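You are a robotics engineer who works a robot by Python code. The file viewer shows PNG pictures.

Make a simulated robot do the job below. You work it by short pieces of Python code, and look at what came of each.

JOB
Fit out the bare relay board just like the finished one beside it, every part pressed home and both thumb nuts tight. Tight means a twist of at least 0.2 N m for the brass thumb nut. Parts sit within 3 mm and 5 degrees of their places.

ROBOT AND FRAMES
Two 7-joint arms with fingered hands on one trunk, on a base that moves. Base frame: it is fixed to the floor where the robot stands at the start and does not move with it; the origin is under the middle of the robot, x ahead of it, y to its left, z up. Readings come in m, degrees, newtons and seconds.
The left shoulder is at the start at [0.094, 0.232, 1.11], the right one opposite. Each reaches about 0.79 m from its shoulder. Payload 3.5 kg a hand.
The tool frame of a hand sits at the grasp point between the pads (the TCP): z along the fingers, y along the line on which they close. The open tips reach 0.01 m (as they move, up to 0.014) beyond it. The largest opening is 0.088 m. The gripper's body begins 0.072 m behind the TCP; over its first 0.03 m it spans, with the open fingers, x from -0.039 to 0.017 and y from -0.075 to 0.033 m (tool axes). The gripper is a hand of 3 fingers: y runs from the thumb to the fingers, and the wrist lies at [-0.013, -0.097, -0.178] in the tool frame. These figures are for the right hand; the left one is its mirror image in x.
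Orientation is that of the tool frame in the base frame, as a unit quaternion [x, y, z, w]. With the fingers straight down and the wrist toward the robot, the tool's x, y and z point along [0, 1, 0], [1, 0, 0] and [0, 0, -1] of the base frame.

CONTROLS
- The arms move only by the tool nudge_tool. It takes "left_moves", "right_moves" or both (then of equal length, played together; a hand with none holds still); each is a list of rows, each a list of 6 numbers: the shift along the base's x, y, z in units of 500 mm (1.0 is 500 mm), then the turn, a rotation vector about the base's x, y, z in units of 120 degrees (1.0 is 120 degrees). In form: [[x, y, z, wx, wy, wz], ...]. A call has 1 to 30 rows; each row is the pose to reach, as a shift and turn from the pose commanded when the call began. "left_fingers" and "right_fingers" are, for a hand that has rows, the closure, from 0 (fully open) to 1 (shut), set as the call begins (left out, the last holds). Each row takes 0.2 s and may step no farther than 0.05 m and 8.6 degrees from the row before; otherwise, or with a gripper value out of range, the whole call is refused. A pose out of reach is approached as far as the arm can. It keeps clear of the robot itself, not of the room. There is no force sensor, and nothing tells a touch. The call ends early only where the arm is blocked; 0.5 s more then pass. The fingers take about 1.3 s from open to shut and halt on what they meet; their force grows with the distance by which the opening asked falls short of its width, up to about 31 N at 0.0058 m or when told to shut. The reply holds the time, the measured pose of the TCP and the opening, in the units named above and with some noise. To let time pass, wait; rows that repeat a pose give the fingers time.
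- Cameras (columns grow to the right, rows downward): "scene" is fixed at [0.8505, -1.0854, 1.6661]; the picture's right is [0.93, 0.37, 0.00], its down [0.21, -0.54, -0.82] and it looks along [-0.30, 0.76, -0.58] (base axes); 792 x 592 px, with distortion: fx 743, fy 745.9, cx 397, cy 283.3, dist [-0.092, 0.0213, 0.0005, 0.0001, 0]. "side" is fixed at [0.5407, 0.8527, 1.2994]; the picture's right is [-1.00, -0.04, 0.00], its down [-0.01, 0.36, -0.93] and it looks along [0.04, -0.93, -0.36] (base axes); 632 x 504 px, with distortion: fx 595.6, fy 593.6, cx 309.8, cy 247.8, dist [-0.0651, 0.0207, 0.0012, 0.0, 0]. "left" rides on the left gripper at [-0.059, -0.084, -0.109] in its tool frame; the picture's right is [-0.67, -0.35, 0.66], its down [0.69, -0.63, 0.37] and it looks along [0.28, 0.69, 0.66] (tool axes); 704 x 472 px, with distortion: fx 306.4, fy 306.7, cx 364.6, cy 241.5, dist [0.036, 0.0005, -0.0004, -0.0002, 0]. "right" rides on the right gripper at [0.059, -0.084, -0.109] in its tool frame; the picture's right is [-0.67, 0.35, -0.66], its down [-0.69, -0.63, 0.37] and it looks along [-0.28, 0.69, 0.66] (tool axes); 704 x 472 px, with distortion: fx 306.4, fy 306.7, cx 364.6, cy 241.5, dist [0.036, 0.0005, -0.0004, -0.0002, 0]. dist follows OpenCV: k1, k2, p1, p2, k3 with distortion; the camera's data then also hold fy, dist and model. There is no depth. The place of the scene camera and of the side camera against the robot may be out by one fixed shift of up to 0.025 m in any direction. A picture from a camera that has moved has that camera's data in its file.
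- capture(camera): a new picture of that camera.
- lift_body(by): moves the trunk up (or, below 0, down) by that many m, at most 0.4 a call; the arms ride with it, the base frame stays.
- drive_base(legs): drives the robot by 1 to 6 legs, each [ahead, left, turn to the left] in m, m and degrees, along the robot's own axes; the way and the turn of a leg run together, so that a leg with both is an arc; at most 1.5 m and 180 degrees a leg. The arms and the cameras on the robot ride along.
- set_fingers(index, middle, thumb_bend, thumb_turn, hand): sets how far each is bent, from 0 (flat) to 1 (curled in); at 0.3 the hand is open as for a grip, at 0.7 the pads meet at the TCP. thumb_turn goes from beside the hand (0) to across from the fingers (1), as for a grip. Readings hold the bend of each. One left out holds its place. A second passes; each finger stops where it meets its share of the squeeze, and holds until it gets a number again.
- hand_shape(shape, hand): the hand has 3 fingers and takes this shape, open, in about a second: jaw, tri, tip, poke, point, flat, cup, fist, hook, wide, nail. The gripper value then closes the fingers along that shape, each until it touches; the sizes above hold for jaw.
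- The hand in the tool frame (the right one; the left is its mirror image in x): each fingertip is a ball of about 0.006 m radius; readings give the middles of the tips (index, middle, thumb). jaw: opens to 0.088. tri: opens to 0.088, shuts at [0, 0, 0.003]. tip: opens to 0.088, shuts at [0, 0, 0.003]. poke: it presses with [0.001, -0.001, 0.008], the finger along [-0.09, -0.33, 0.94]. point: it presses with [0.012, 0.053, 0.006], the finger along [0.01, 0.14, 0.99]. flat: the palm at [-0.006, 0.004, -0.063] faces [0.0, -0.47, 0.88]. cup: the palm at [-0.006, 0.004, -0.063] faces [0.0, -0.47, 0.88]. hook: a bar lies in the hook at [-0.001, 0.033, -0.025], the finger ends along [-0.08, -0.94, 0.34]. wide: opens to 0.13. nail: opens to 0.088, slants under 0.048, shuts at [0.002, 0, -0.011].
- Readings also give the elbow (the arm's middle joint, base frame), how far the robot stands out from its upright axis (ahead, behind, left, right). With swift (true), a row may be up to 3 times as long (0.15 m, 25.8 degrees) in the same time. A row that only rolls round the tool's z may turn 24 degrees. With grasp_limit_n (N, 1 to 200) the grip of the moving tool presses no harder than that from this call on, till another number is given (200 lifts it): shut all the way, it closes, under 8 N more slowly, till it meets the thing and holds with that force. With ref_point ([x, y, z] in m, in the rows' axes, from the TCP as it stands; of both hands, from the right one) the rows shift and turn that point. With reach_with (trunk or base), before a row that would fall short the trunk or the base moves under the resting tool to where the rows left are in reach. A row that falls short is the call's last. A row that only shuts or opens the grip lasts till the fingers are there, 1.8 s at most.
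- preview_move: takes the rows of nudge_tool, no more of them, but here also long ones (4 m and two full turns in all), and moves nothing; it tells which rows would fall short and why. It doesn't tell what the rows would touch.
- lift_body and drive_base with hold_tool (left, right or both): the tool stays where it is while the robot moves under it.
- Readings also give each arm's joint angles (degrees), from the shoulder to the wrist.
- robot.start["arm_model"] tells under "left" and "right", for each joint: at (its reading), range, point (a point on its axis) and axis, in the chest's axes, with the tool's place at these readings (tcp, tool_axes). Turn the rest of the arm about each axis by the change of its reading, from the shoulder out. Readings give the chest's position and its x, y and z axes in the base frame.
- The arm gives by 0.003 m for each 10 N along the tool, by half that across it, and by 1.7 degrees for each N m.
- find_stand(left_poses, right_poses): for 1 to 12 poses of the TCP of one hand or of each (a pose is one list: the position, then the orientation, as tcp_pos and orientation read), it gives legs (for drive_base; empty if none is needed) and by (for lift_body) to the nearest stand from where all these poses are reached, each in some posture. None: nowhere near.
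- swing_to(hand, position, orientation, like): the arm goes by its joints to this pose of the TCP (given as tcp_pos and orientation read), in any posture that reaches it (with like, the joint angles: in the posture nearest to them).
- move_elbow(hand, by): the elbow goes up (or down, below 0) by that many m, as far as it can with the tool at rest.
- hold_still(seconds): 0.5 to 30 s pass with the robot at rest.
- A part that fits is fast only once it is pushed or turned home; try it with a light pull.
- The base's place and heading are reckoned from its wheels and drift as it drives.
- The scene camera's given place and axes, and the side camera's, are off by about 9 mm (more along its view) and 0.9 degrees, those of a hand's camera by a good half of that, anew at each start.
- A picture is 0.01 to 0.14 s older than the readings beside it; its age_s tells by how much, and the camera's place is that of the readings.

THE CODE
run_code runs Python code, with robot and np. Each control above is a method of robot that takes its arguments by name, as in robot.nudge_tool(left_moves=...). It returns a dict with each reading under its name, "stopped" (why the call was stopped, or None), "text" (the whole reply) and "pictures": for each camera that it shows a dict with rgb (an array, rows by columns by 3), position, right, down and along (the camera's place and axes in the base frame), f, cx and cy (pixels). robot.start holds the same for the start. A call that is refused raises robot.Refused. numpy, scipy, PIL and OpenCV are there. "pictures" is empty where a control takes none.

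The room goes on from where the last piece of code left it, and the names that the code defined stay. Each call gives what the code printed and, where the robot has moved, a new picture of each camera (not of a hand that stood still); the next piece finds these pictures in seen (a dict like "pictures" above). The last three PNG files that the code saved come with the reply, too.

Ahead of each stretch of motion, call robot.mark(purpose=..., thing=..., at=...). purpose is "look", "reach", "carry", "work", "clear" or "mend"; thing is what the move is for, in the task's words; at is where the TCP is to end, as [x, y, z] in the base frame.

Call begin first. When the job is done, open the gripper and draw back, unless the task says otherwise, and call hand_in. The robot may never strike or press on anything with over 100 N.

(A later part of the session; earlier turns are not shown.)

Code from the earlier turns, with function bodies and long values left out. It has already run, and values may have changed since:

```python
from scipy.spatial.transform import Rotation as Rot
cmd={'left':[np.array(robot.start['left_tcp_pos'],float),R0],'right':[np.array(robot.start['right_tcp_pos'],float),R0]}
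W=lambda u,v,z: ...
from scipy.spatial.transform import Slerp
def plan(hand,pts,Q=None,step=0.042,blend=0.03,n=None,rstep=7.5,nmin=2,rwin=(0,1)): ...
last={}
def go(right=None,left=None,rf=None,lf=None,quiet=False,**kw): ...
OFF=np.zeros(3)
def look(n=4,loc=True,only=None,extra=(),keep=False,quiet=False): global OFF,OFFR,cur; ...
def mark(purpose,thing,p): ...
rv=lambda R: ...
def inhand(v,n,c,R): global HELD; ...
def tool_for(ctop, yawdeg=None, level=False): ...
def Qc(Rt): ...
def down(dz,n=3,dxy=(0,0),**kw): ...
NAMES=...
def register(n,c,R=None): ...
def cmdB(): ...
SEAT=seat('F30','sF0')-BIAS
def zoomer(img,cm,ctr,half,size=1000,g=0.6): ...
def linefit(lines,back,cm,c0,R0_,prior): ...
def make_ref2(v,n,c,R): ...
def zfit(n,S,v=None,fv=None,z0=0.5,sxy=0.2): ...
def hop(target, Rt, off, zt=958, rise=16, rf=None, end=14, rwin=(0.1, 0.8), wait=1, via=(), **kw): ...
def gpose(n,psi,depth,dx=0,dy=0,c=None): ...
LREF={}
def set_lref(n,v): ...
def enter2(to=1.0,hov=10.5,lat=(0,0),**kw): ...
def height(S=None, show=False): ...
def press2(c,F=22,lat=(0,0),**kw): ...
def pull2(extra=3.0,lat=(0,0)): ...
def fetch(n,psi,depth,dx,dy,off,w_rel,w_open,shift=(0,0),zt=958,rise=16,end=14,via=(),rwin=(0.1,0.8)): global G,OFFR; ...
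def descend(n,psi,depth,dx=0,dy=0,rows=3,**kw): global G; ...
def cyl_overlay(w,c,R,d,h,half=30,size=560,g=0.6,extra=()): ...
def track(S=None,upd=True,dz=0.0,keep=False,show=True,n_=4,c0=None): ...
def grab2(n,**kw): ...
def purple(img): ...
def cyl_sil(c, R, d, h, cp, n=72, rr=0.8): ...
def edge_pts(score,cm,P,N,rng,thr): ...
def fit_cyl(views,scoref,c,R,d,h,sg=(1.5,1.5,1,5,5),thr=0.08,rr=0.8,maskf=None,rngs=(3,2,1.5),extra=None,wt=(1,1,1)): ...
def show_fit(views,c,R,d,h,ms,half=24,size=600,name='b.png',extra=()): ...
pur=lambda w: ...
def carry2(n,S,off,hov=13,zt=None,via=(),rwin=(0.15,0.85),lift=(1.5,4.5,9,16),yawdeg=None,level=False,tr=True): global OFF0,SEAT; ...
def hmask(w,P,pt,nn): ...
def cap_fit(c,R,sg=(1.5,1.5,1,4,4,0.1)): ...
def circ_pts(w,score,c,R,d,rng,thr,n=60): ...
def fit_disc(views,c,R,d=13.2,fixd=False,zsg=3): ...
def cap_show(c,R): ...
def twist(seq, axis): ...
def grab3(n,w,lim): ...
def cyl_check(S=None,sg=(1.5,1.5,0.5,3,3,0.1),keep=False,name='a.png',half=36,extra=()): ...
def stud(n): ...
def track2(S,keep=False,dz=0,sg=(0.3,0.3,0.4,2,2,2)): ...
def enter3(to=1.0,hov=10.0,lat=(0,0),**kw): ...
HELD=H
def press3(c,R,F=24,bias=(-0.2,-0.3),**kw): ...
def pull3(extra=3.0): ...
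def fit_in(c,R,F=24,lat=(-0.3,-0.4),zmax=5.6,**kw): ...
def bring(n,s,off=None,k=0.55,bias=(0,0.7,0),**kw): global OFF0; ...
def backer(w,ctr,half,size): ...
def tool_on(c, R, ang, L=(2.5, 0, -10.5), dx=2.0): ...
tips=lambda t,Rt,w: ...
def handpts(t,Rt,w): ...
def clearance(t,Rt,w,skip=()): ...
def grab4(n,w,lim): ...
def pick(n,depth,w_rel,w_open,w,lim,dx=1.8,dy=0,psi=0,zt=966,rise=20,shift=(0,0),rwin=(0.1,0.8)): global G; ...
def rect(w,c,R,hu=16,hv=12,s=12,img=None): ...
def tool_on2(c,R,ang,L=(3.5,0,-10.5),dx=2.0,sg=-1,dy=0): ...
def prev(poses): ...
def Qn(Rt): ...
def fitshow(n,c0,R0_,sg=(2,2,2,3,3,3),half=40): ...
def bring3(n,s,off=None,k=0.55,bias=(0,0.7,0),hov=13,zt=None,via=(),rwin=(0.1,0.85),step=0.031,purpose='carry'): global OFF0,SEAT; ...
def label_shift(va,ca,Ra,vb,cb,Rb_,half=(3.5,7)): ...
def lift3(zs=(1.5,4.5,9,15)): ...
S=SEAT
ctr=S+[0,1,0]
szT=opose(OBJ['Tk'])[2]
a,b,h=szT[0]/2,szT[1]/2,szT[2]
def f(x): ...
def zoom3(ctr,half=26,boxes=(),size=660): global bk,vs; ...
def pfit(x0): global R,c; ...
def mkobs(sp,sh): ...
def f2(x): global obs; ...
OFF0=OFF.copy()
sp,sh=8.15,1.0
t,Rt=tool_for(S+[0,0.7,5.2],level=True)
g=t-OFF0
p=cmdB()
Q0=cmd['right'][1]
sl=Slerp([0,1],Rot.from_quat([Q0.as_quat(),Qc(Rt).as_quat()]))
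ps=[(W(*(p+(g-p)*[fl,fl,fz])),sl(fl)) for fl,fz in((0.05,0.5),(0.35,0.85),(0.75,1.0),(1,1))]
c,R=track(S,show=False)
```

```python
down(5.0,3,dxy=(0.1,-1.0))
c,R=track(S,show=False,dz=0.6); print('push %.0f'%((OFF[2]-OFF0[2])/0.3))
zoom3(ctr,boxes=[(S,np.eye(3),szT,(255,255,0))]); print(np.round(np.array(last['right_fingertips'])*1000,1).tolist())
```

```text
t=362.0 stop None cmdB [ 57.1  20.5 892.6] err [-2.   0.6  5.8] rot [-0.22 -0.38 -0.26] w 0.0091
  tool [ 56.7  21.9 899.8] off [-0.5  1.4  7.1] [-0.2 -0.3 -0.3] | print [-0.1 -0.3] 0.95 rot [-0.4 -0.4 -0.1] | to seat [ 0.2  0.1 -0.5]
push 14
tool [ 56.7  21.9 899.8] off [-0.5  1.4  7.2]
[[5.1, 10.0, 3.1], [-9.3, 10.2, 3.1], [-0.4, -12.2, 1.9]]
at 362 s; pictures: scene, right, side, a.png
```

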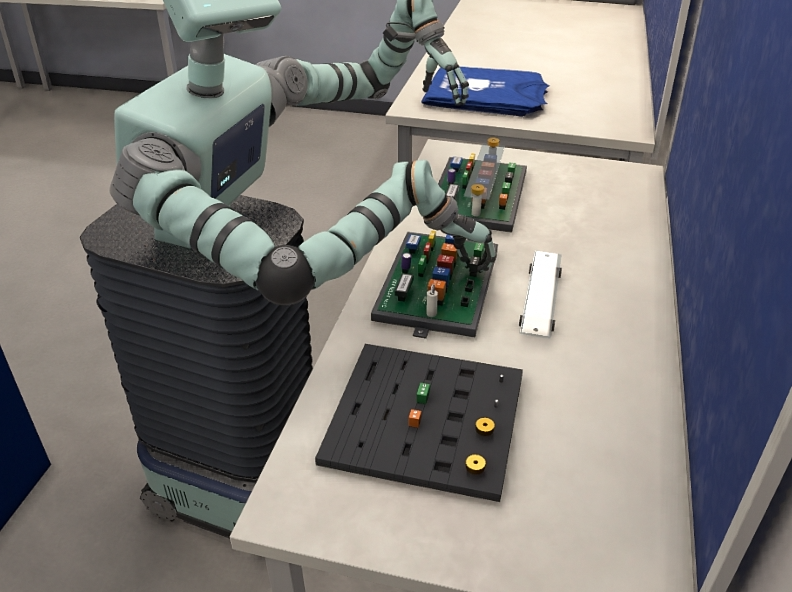

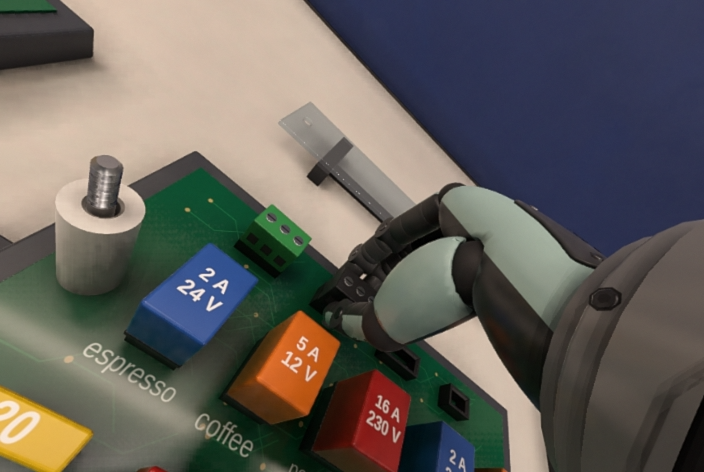

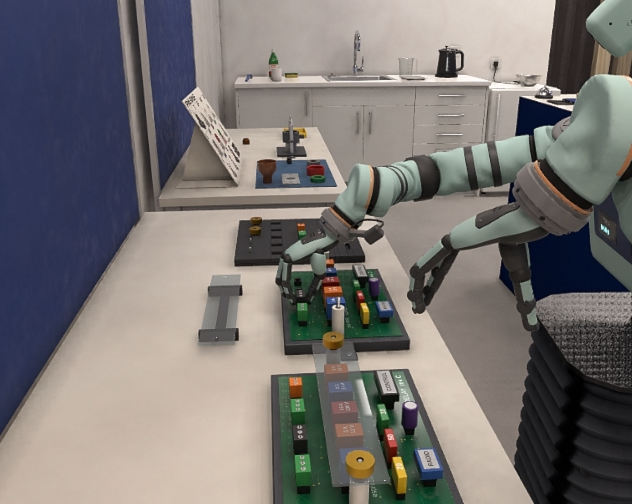

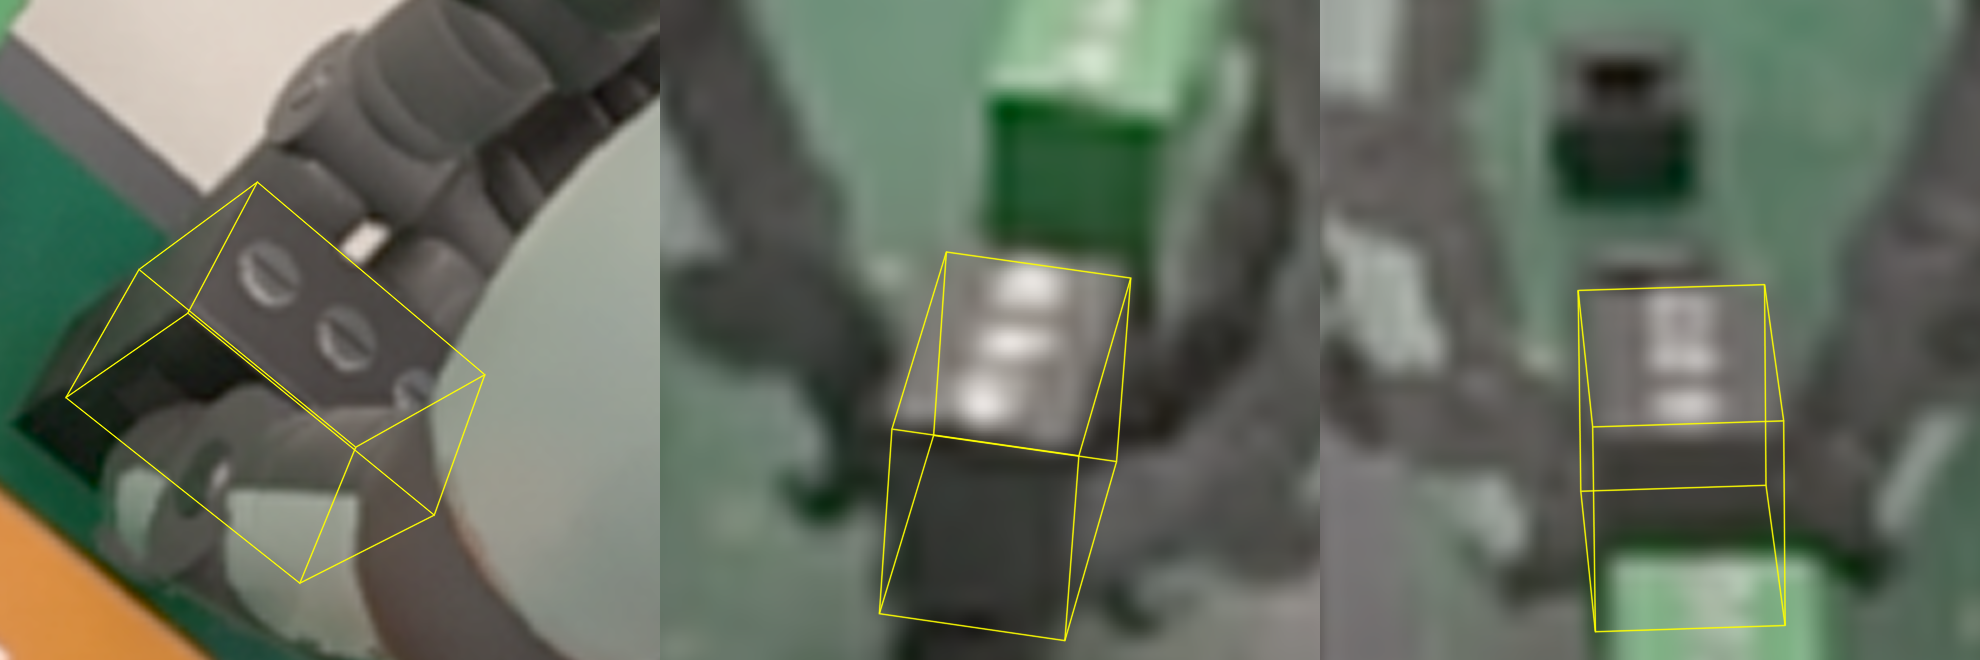

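```python
down(2.2,2,quiet=True); c,R=track(S,show=False,c0=(S,np.eye(3))); print('push %.0f'%((OFF[2]-OFF0[2])/0.3))
d=(OFF-OFF0)*[0.6,0.6,1]; down(-(d[2]+3.0),3,dxy=d[:2],quiet=True)
c,R=track(S,show=False,c0=(S,np.eye(3))); print('pull %.0f'%(-(OFF[2]-OFF0[2])/0.3))
zoom3(ctr,boxes=[(S,np.eye(3),szT,(255,255,0))])
```

```text
tool [ 56.9  21.6 899. ] off [-0.3  1.1  8.6] [-0.2 -0.3 -0.3] | print [-0.5  0. ] 0.94 rot [0. 0. 0.] | to seat [-0.5  0.   0. ]
push 18
  tool [ 56.5  21.8 900.6] off [-0.9  1.2  1.7] [-0.3  0.1  0.1] | print [-0.5 -0.1] 0.96 rot [0. 0. 0.] | to seat [-0.5 -0.1  0. ]
pull 4
tool [ 56.5  21.8 900.6] off [-0.9  1.2  1.7]
at 364 s; pictures: scene, side, a.png
```

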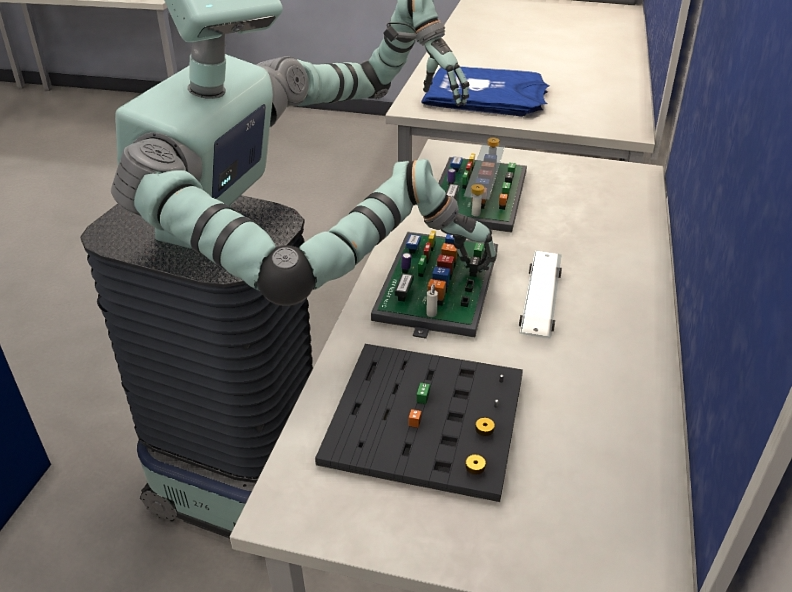

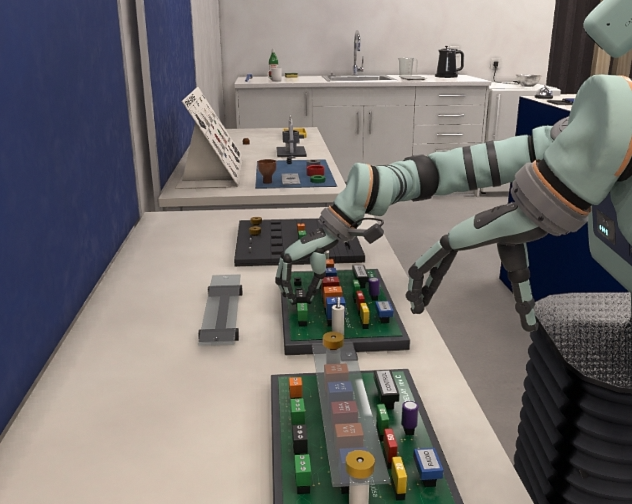

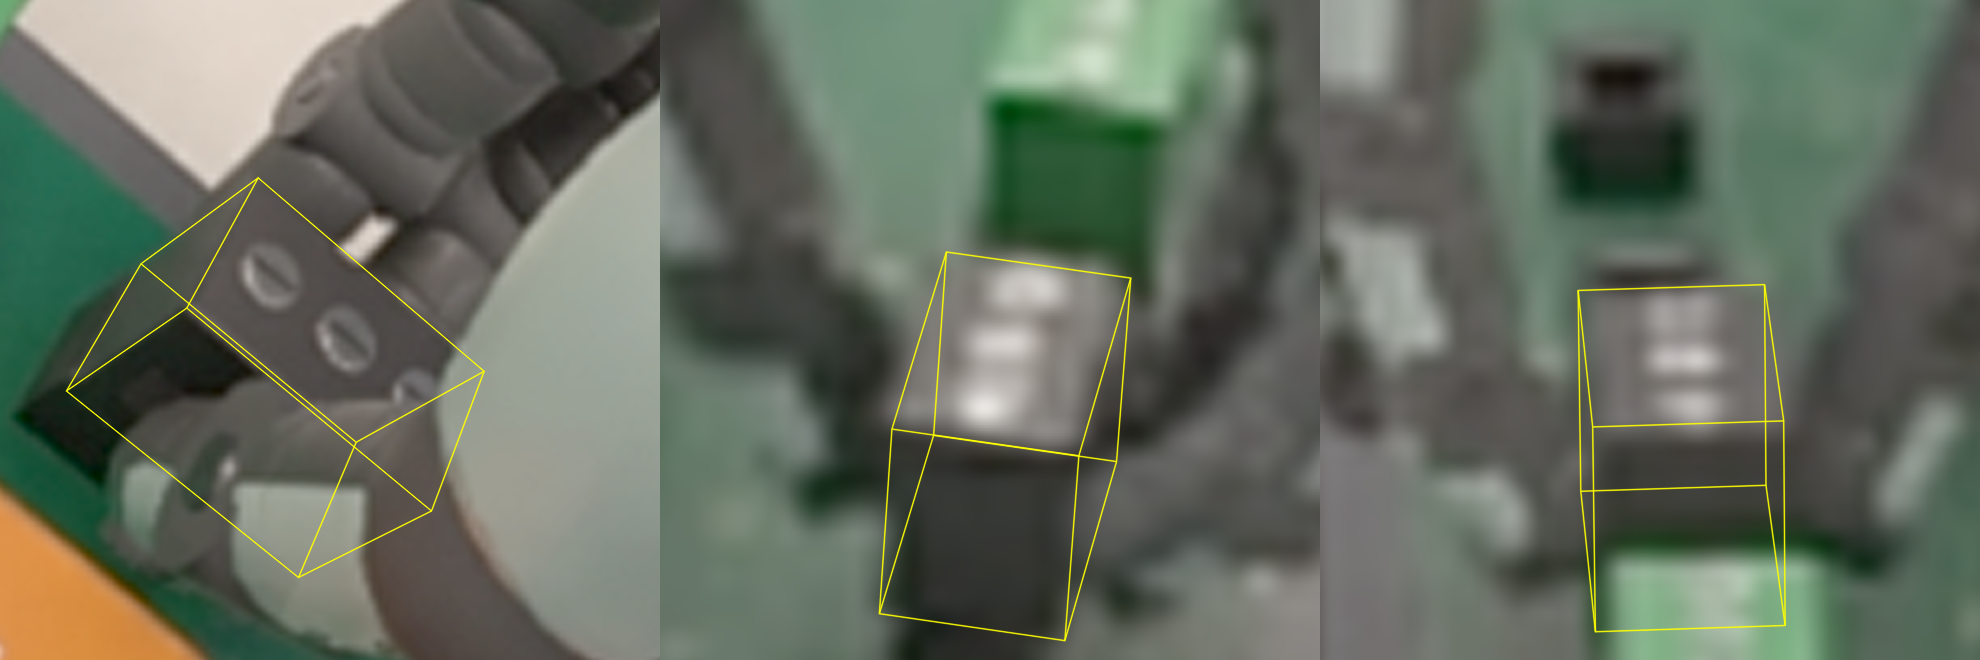

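```python
register('Tk',S); print(clearance(cur['t'],cur['Rt'],20,skip=('sT2','Tk@')))
OFFR=np.array([-0.1,0.,-0.1])
c,R=pick('Tg2',8.0,20,26,8,16,dx=1.6,zt=945,rise=18,shift=(0.3,0))
assert HELD['q']>0.8
c,R=lift3()
```

```text
[(3.3, 'Ro2@'), (7.0, 'Rr@'), (10.6, 'pcb')]
  clear [(3.7, 'tray'), (32.0, 'To'), (52.2, 'N1')]
   Tg2 [  34.2 -312.   893.8] 0.5 miss [-1.2  0.1  0.8] off [-0.8  0.8  3.8] [0.4 0.  0.1]
  tool [  35.6 -309.9  889.2] off [0.4 1.5 2.9] [-0.  -0.2  0.1] | print [2.1 0.5] 0.95 rot [ 0.  -0.   0.5] | to seat [2.1 0.5 0. ]
  in hand [-1.6  0.7 -4.6] w 0.0124 [[4.8, 11.7, 3.6], [-9.0, 11.1, 3.1], [-0.4, -10.8, 2.0]]
  tool [  35.8 -309.9  904.3] off [0.6 1.5 3.1] [ 0.  -0.2  0.1] | print [-0.2 -0.3] 0.87 rot [ 0.  -0.   0.5] | to seat [ 0.  -0.4 15.2]
  in hand [-1.9  0.5 -4.6] 0.0117 [[4.8, 11.7, 3.6], [-9.0, 11.1, 3.1], [1.2, -11.1, 1.9]]
at 373 s; pictures: scene, right, side, a.png
```

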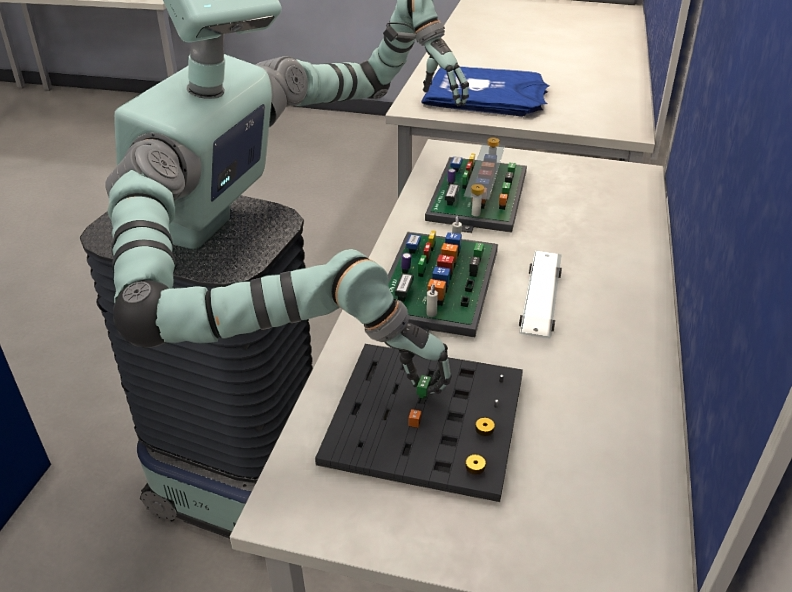

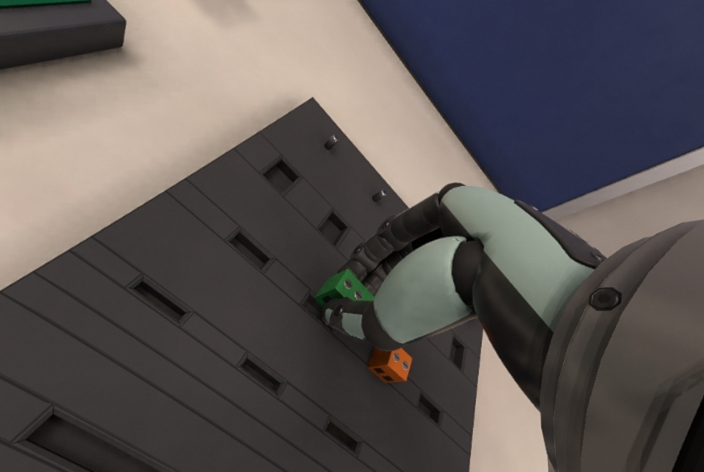

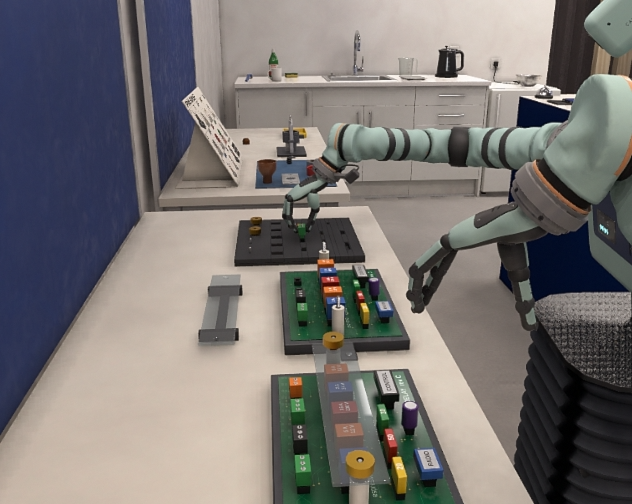

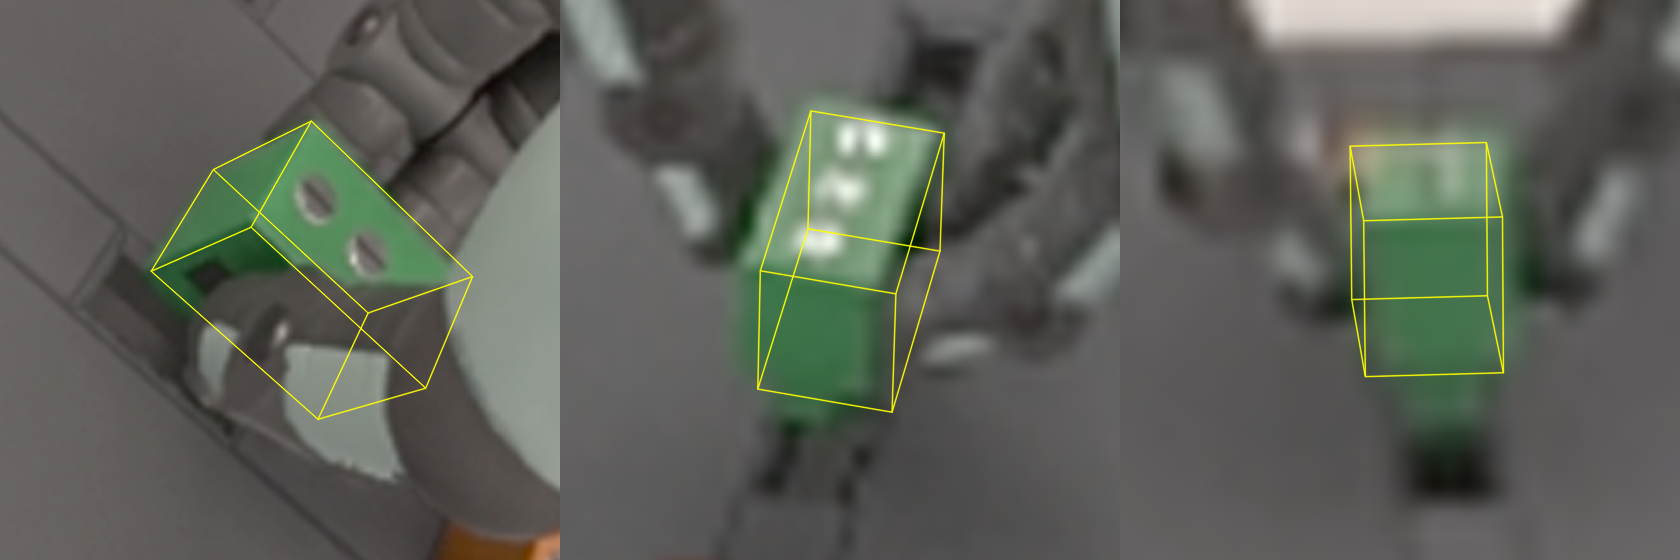

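```python
c,R=bring3('Tg2','sT1',zt=934,via=[(58,-190,934)],hov=14,step=0.04,k=0.9,bias=(0,-0.4,0)); print(HELD['c'].round(1))
```

```text
rows 11
  tool [ 55.2 -24.6 916.4] off [0.3 1.9 2.4] [-0.  -0.1 -0.2] | print [-0.2  0.3] 0.9 rot [-0.2  0.4 -0.1] 
   edges [-0.5  0.1  0.7] rot [-2.3  0.9 -1.8] {'right': 48, 'scene': 22, 'side': 31} 0.11 | to seat [-0.5  1.1 13.9] tip [-0.97 -0.03]
   used rot [-2.1  0.5 -1.6] w 0.0109 [[4.8, 11.7, 3.6], [-9.0, 11.1, 3.1], [0.0, -11.1, 2.3]]
[-1.5 -0.2 -5.4]
at 375 s; pictures: scene, right, side, a.png
```

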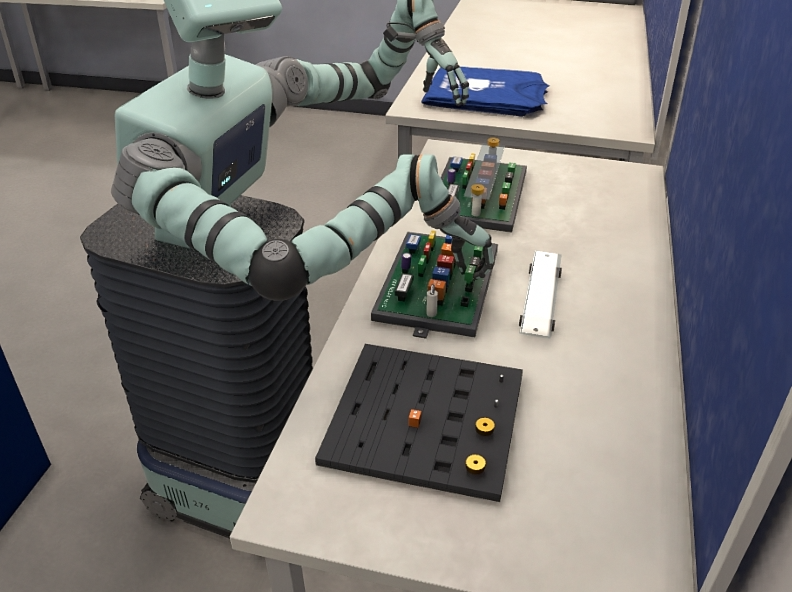

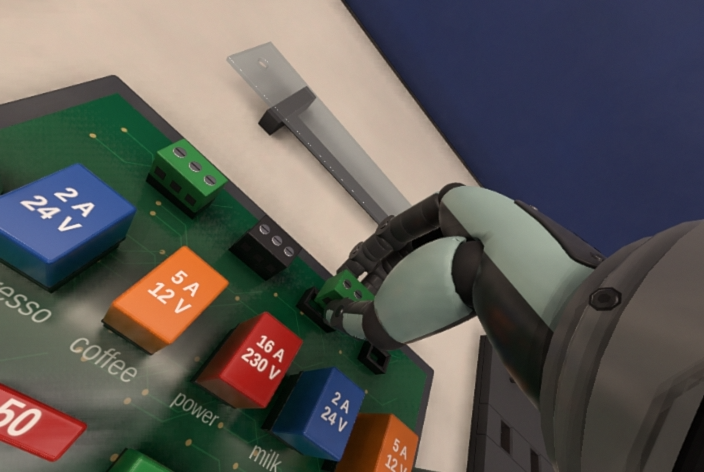

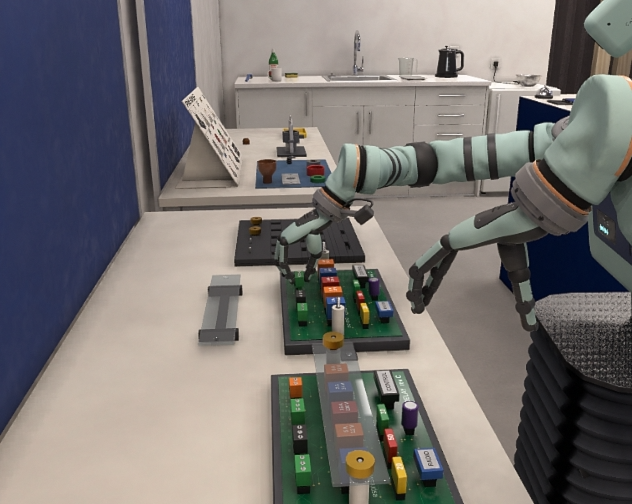

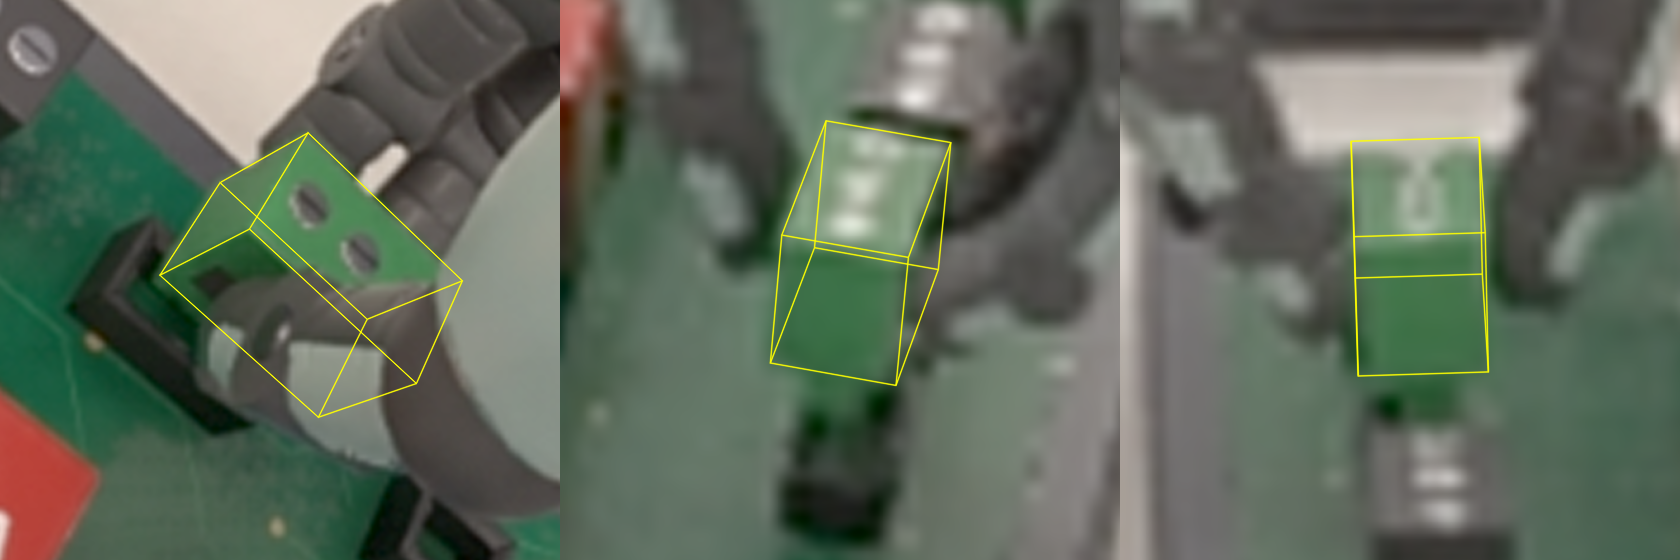

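```python
def setrot(r):
    global R
    R=Rot.from_rotvec(np.radians(r)).as_matrix(); q=HELD['q']; inhand(cur,HELD['n'],c,R); HELD['q']=q
def push(): return (OFF[2]-OFF0[2])/0.3
def enter4(lat=(-0.2,0.0),**kw):
    S=SEAT; n=HELD['n']; mark('work',NAMES[n],tool_for(S)[0])
    t,Rt=tool_for(S,level=True); g=t-OFF0+[lat[0],lat[1],0]
    ps=plan('right',[W(*(g+[0,0,10]))],Qc(Rt),n=2); sv=cmd['right']; cmd['right']=list(ps[-1])
    ps+=twist([(0,0,0,-2.8),(1.2,0,0,-5.0),(-1.0,0,0,-6.6),(0,0,0,-8.0)],S); cmd['right']=sv
    go(right=ps,quiet=True,**kw)
    c,R=track2(S,dz=0.5,sg=(0.5,0.5,0.6,2,2,2)); print('  push ~%.0f N'%push()); return c,R
def step4(c,dz):
    lat=np.clip((SEAT-c)[:2]*0.7+[-0.15,0],-1.0,1.0); down(dz,3,dxy=lat,quiet=True)
    c,R=track2(SEAT,dz=0.5,sg=(0.5,0.5,0.8,2,2,2)); print('  push ~%.0f N'%push(),HELD['c'].round(1)); return c,R
def ok(c,R,z): return HELD['q']>0.7 and c[2]-SEAT[2]<z and np.abs(rv(R)).max()<3.5
def fit4(lim=26):
    c,R=enter4(grasp_limit_n=lim)
    if not ok(c,R,5.6): print('CHECK 1'); return c,R
    c,R=step4(c,5.5)
    if not ok(c,R,2.5): print('CHECK 2'); return c,R
    c,R=step4(c,max(c[2]-SEAT[2],0)+(21-push())*0.36)
    if not ok(c,R,0.8): print('CHECK 3'); return c,R
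    return pull3()
setrot([-1.6,0.5,-0.8]); c,R=fit4()
```

```text
tool [ 55.5 -25.5 907.9] off [0.2 1.9 5.8] [-0.1 -0.3  0.1] | print [0.3 0. ] 0.89 rot [-0.1 -0.2  0.4] 
   edges [-0.4 -0.1  0.4] rot [-0.4 -0.3 -1.3] {'right': 50, 'scene': 27, 'side': 30} 0.13 | to seat [-0.4 -0.   6.3] tip [-0.32 -0.18]
  push ~11 N
CHECK 1
at 377 s; pictures: scene, right, side, a.png
```

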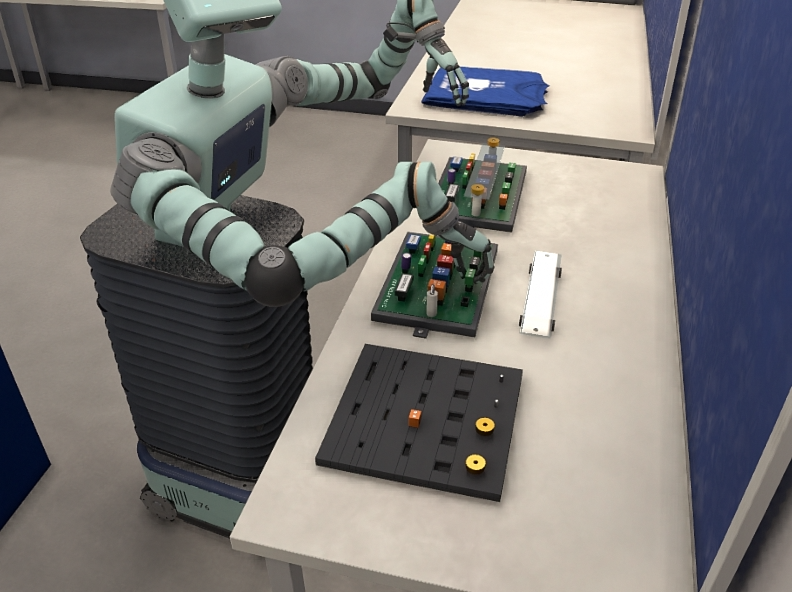

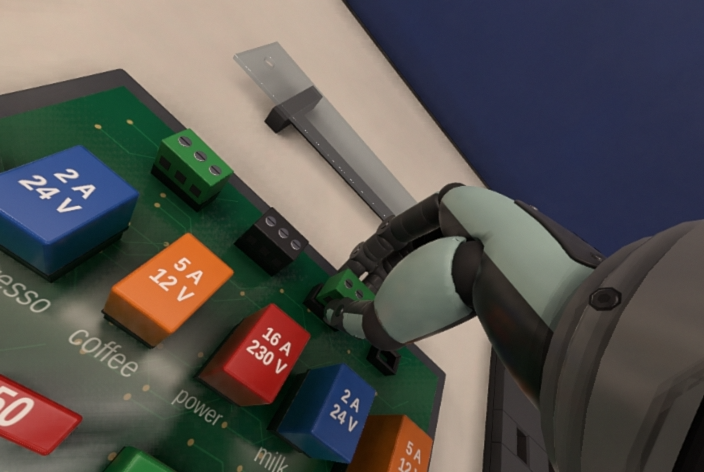

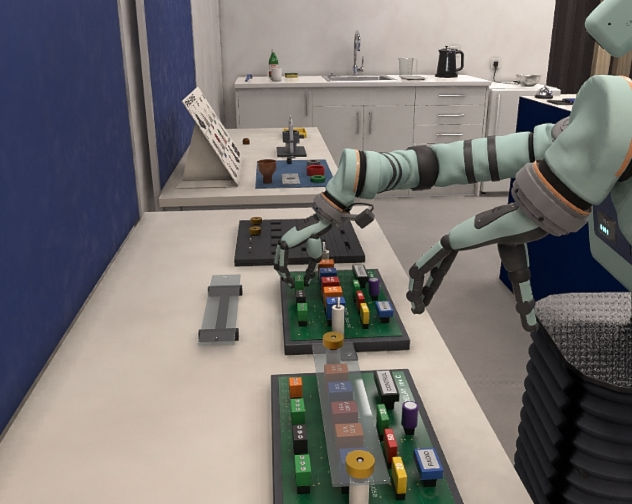

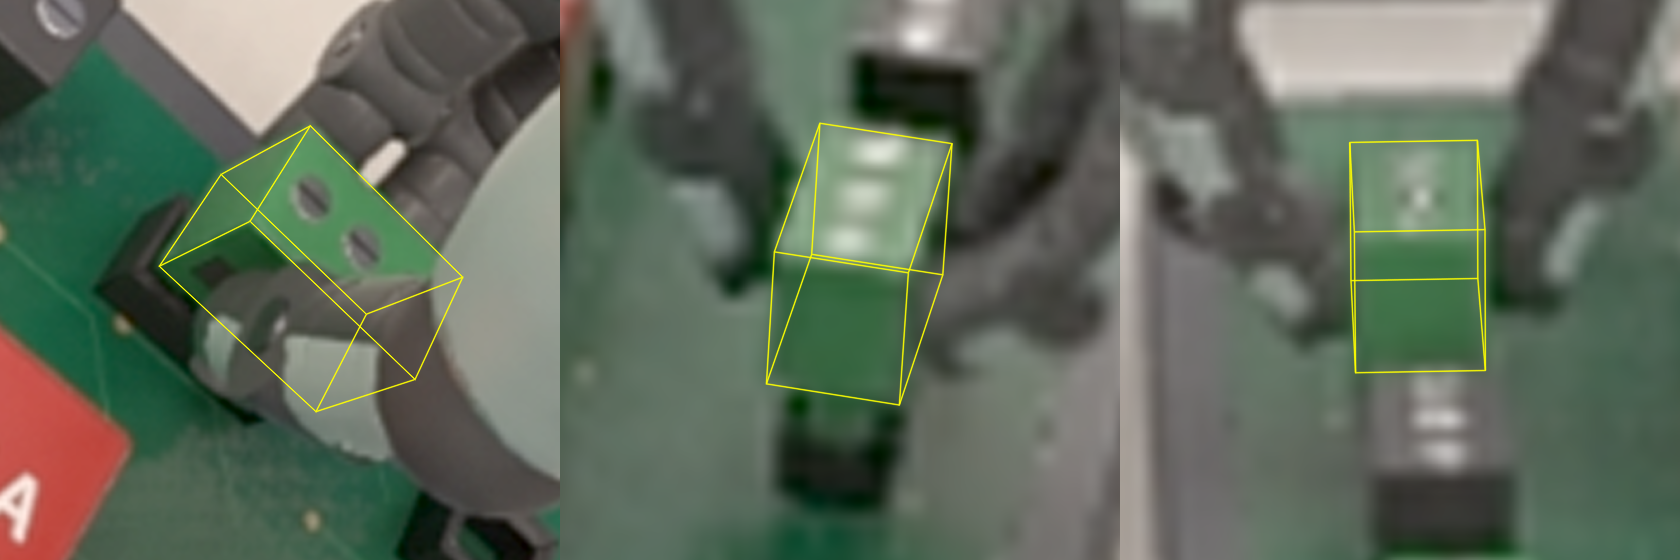

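```python
S=SEAT
def search(dz0=2.4,a=0.7,th=0.8):
    go(right=twist([(th,0,0,dz0),(th+1.2,a*0.3,a,dz0-0.1),(th,a,0,dz0-0.3),(th-1.2,0,-a,dz0-0.5),(th,-a,0,dz0-0.7),(th,0,0.15,dz0-1.2),(th,0,0.15,dz0-2.4)],S),quiet=True)
    c,R=track2(SEAT,sg=(0.5,0.5,0.6,2,2,2)); print('  push ~%.0f N'%push()); return c,R
c,R=search()
```

```text
tool [ 55.6 -25.3 907.4] off [0.3 2.  5.2] [ 0.1 -0.2 -0.1] | print [0.  0.5] 0.86 rot [-0.1 -0.1 -0.7] 
   edges [ 0.  -0.2  0.1] rot [-1.4  0.3 -0.6] {'right': 49, 'scene': 31, 'side': 30} 0.18 | to seat [-0.3  0.4  5.8] tip [-0.44 -0.24]
  push ~9 N
at 379 s; pictures: scene, side, a.png
```

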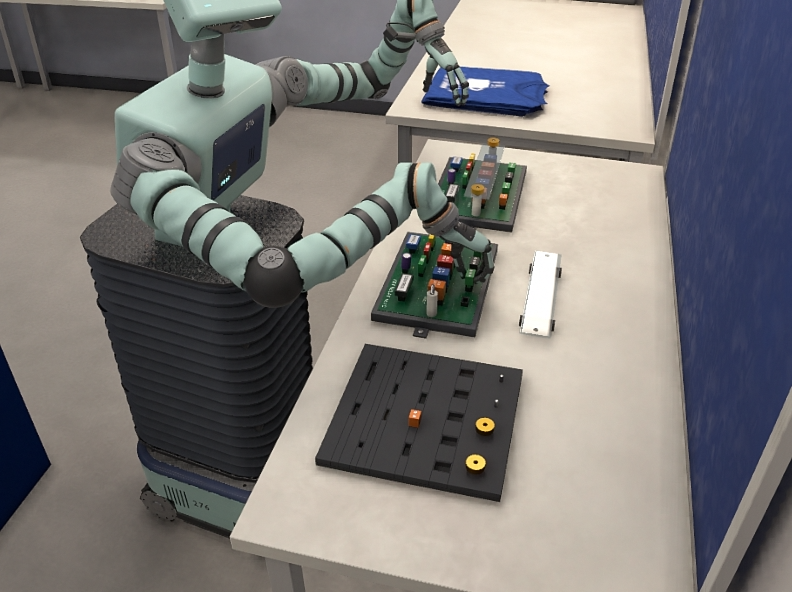

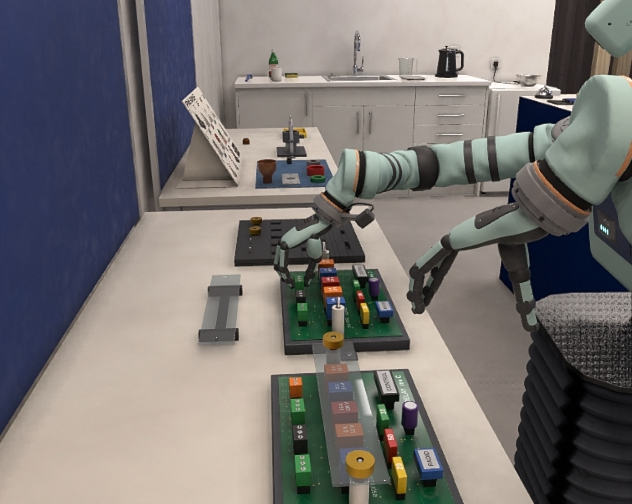

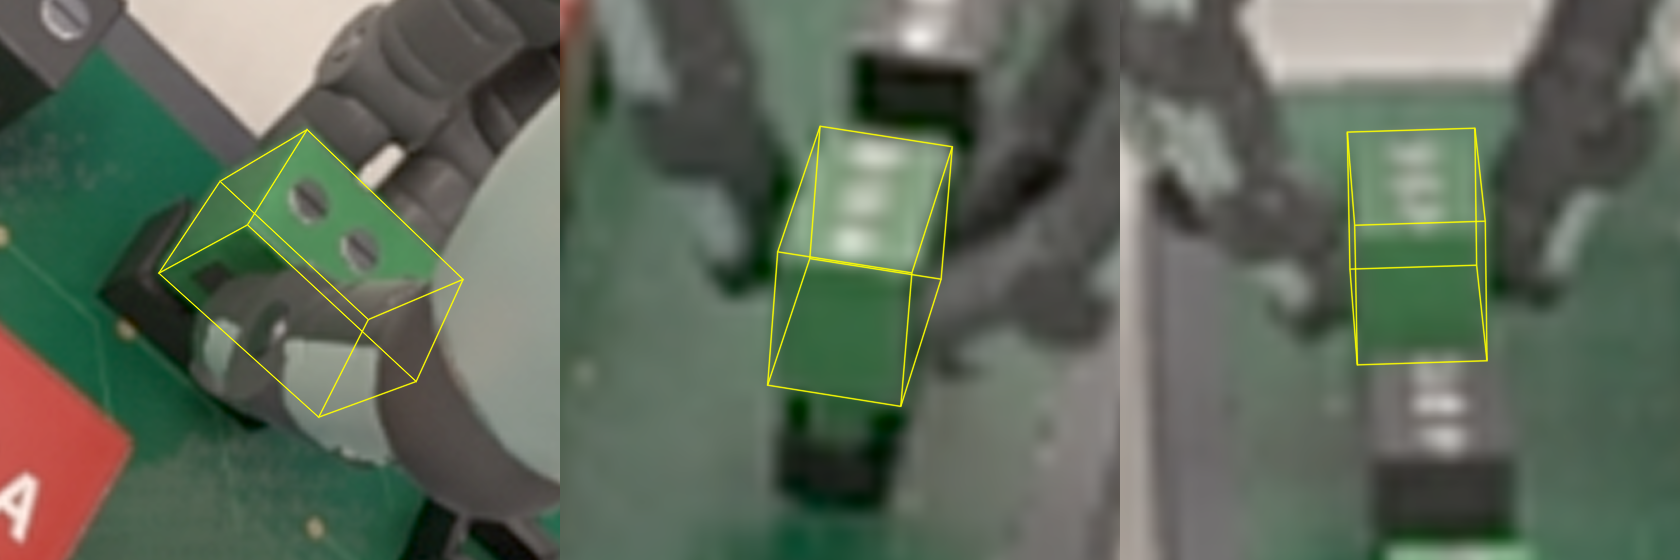

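```python
def reseat(c,R,dv=0.4,du=0.0,rot=(0,0,0),z1=6.4,z2=2.0):
    inhand_q=HELD['q']; t,Rt=tool_for(SEAT,level=True); Rr=Rot.from_rotvec(np.radians(rot)).as_matrix(); Rt=Rr@Rt; t=SEAT+Rr@(t-SEAT)
    off=np.r_[0.5*(OFF0+OFF)[:2],OFF0[2]]; g=t-off+[du,dv,0]; p=cmdB(); Q=Qc(Rt)
    ps=[(W(p[0],p[1],g[2]+z1),cmd['right'][1]),(W(*(g+[0,0,z1])),Q)]+[(W(*(g+[0,0,z])),Q) for z in np.linspace(z1,z2,4)[1:]]
    print((g+[0,0,z2]-p).round(2)); go(right=ps,quiet=True)
    c,R=track2(SEAT,sg=(0.5,0.5,0.6,2,2,2)); print('  push ~%.0f N'%push()); return c,R
setrot([-1.3,-0.1,-0.1]); c,R=reseat(c,R,dv=0.4,du=-0.2)
```

```text
[ 0.1   0.17 -0.98]
  tool [ 55.3 -25.1 907.1] off [-0.1  2.   6. ] [-0.3 -0.1  0.1] | print [-0.2  0.2] 0.86 rot [-0.4  0.1  0.4] 
   edges [ 0.1 -0.2  0.1] rot [-2.  -0.6  0.2] {'right': 47, 'scene': 28, 'side': 28} 0.15 | to seat [-0.7  0.6  5.7] tip [-0.43 -0.37]
  push ~12 N
at 380 s; pictures: scene, side, a.png
```

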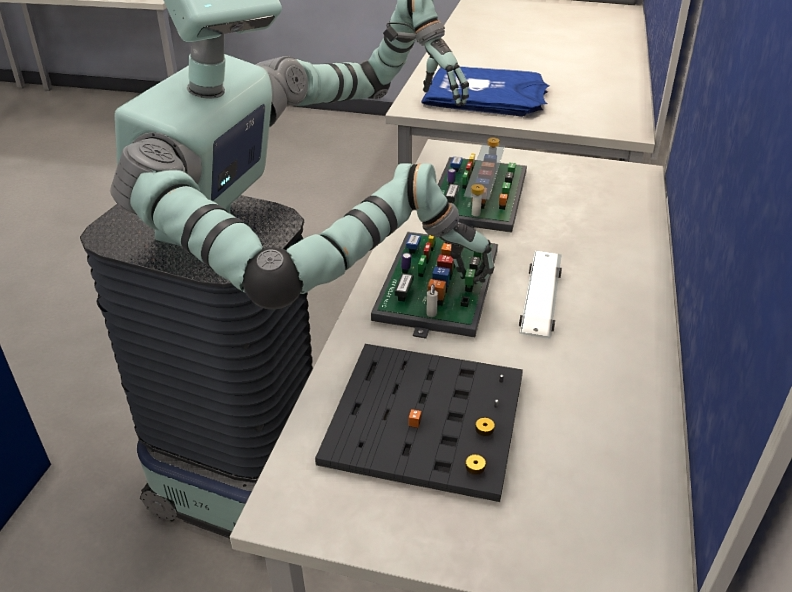

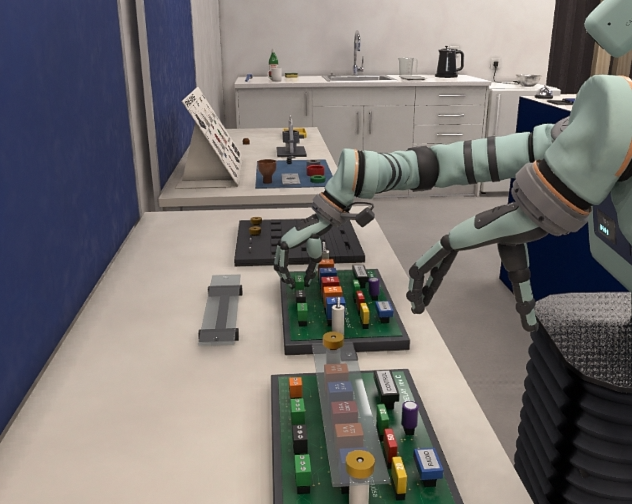

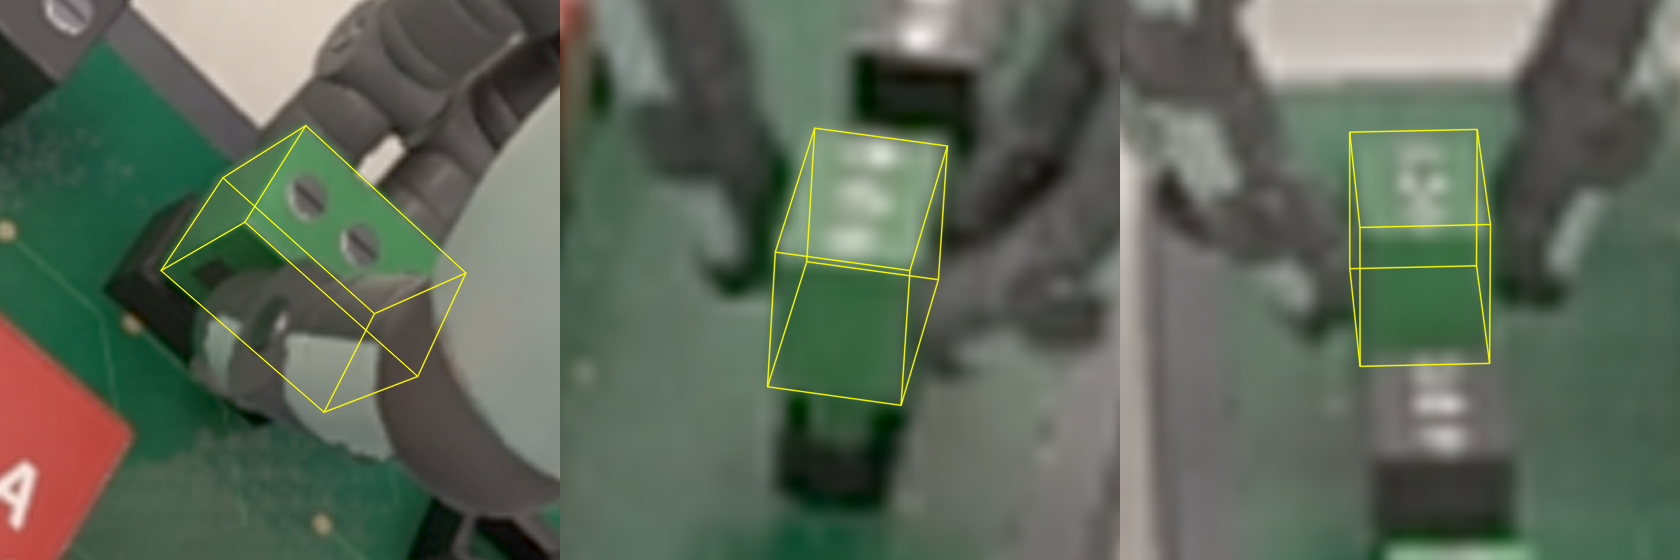

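```python
go(right=twist([(0,0,0,3.2),(-0.4,0.2,1.0,4.0),(0.8,0.2,1.2,3.0),(-1.6,0.2,1.2,1.6),(-0.5,0.2,1.0,0.0)],S),quiet=True)
c,R=track2(SEAT,sg=(0.5,0.5,0.6,2,2,2)); print('  push ~%.0f N'%push())
```

```text
tool [ 55.6 -24.2 906.9] off [0.1 1.9 5.7] [-0.3 -0.  -0. ] | print [0.  0.1] 0.84 rot [-2.  -0.5 -0.4] 
   edges [-0.  -0.2  0.1] rot [-3.5  0.  -1. ] {'right': 50, 'scene': 29, 'side': 27} 0.17 | to seat [-0.4  1.4  5.6] tip [-0.37 -0.23]
  push ~11 N
at 381 s; pictures: scene, side, a.png
```

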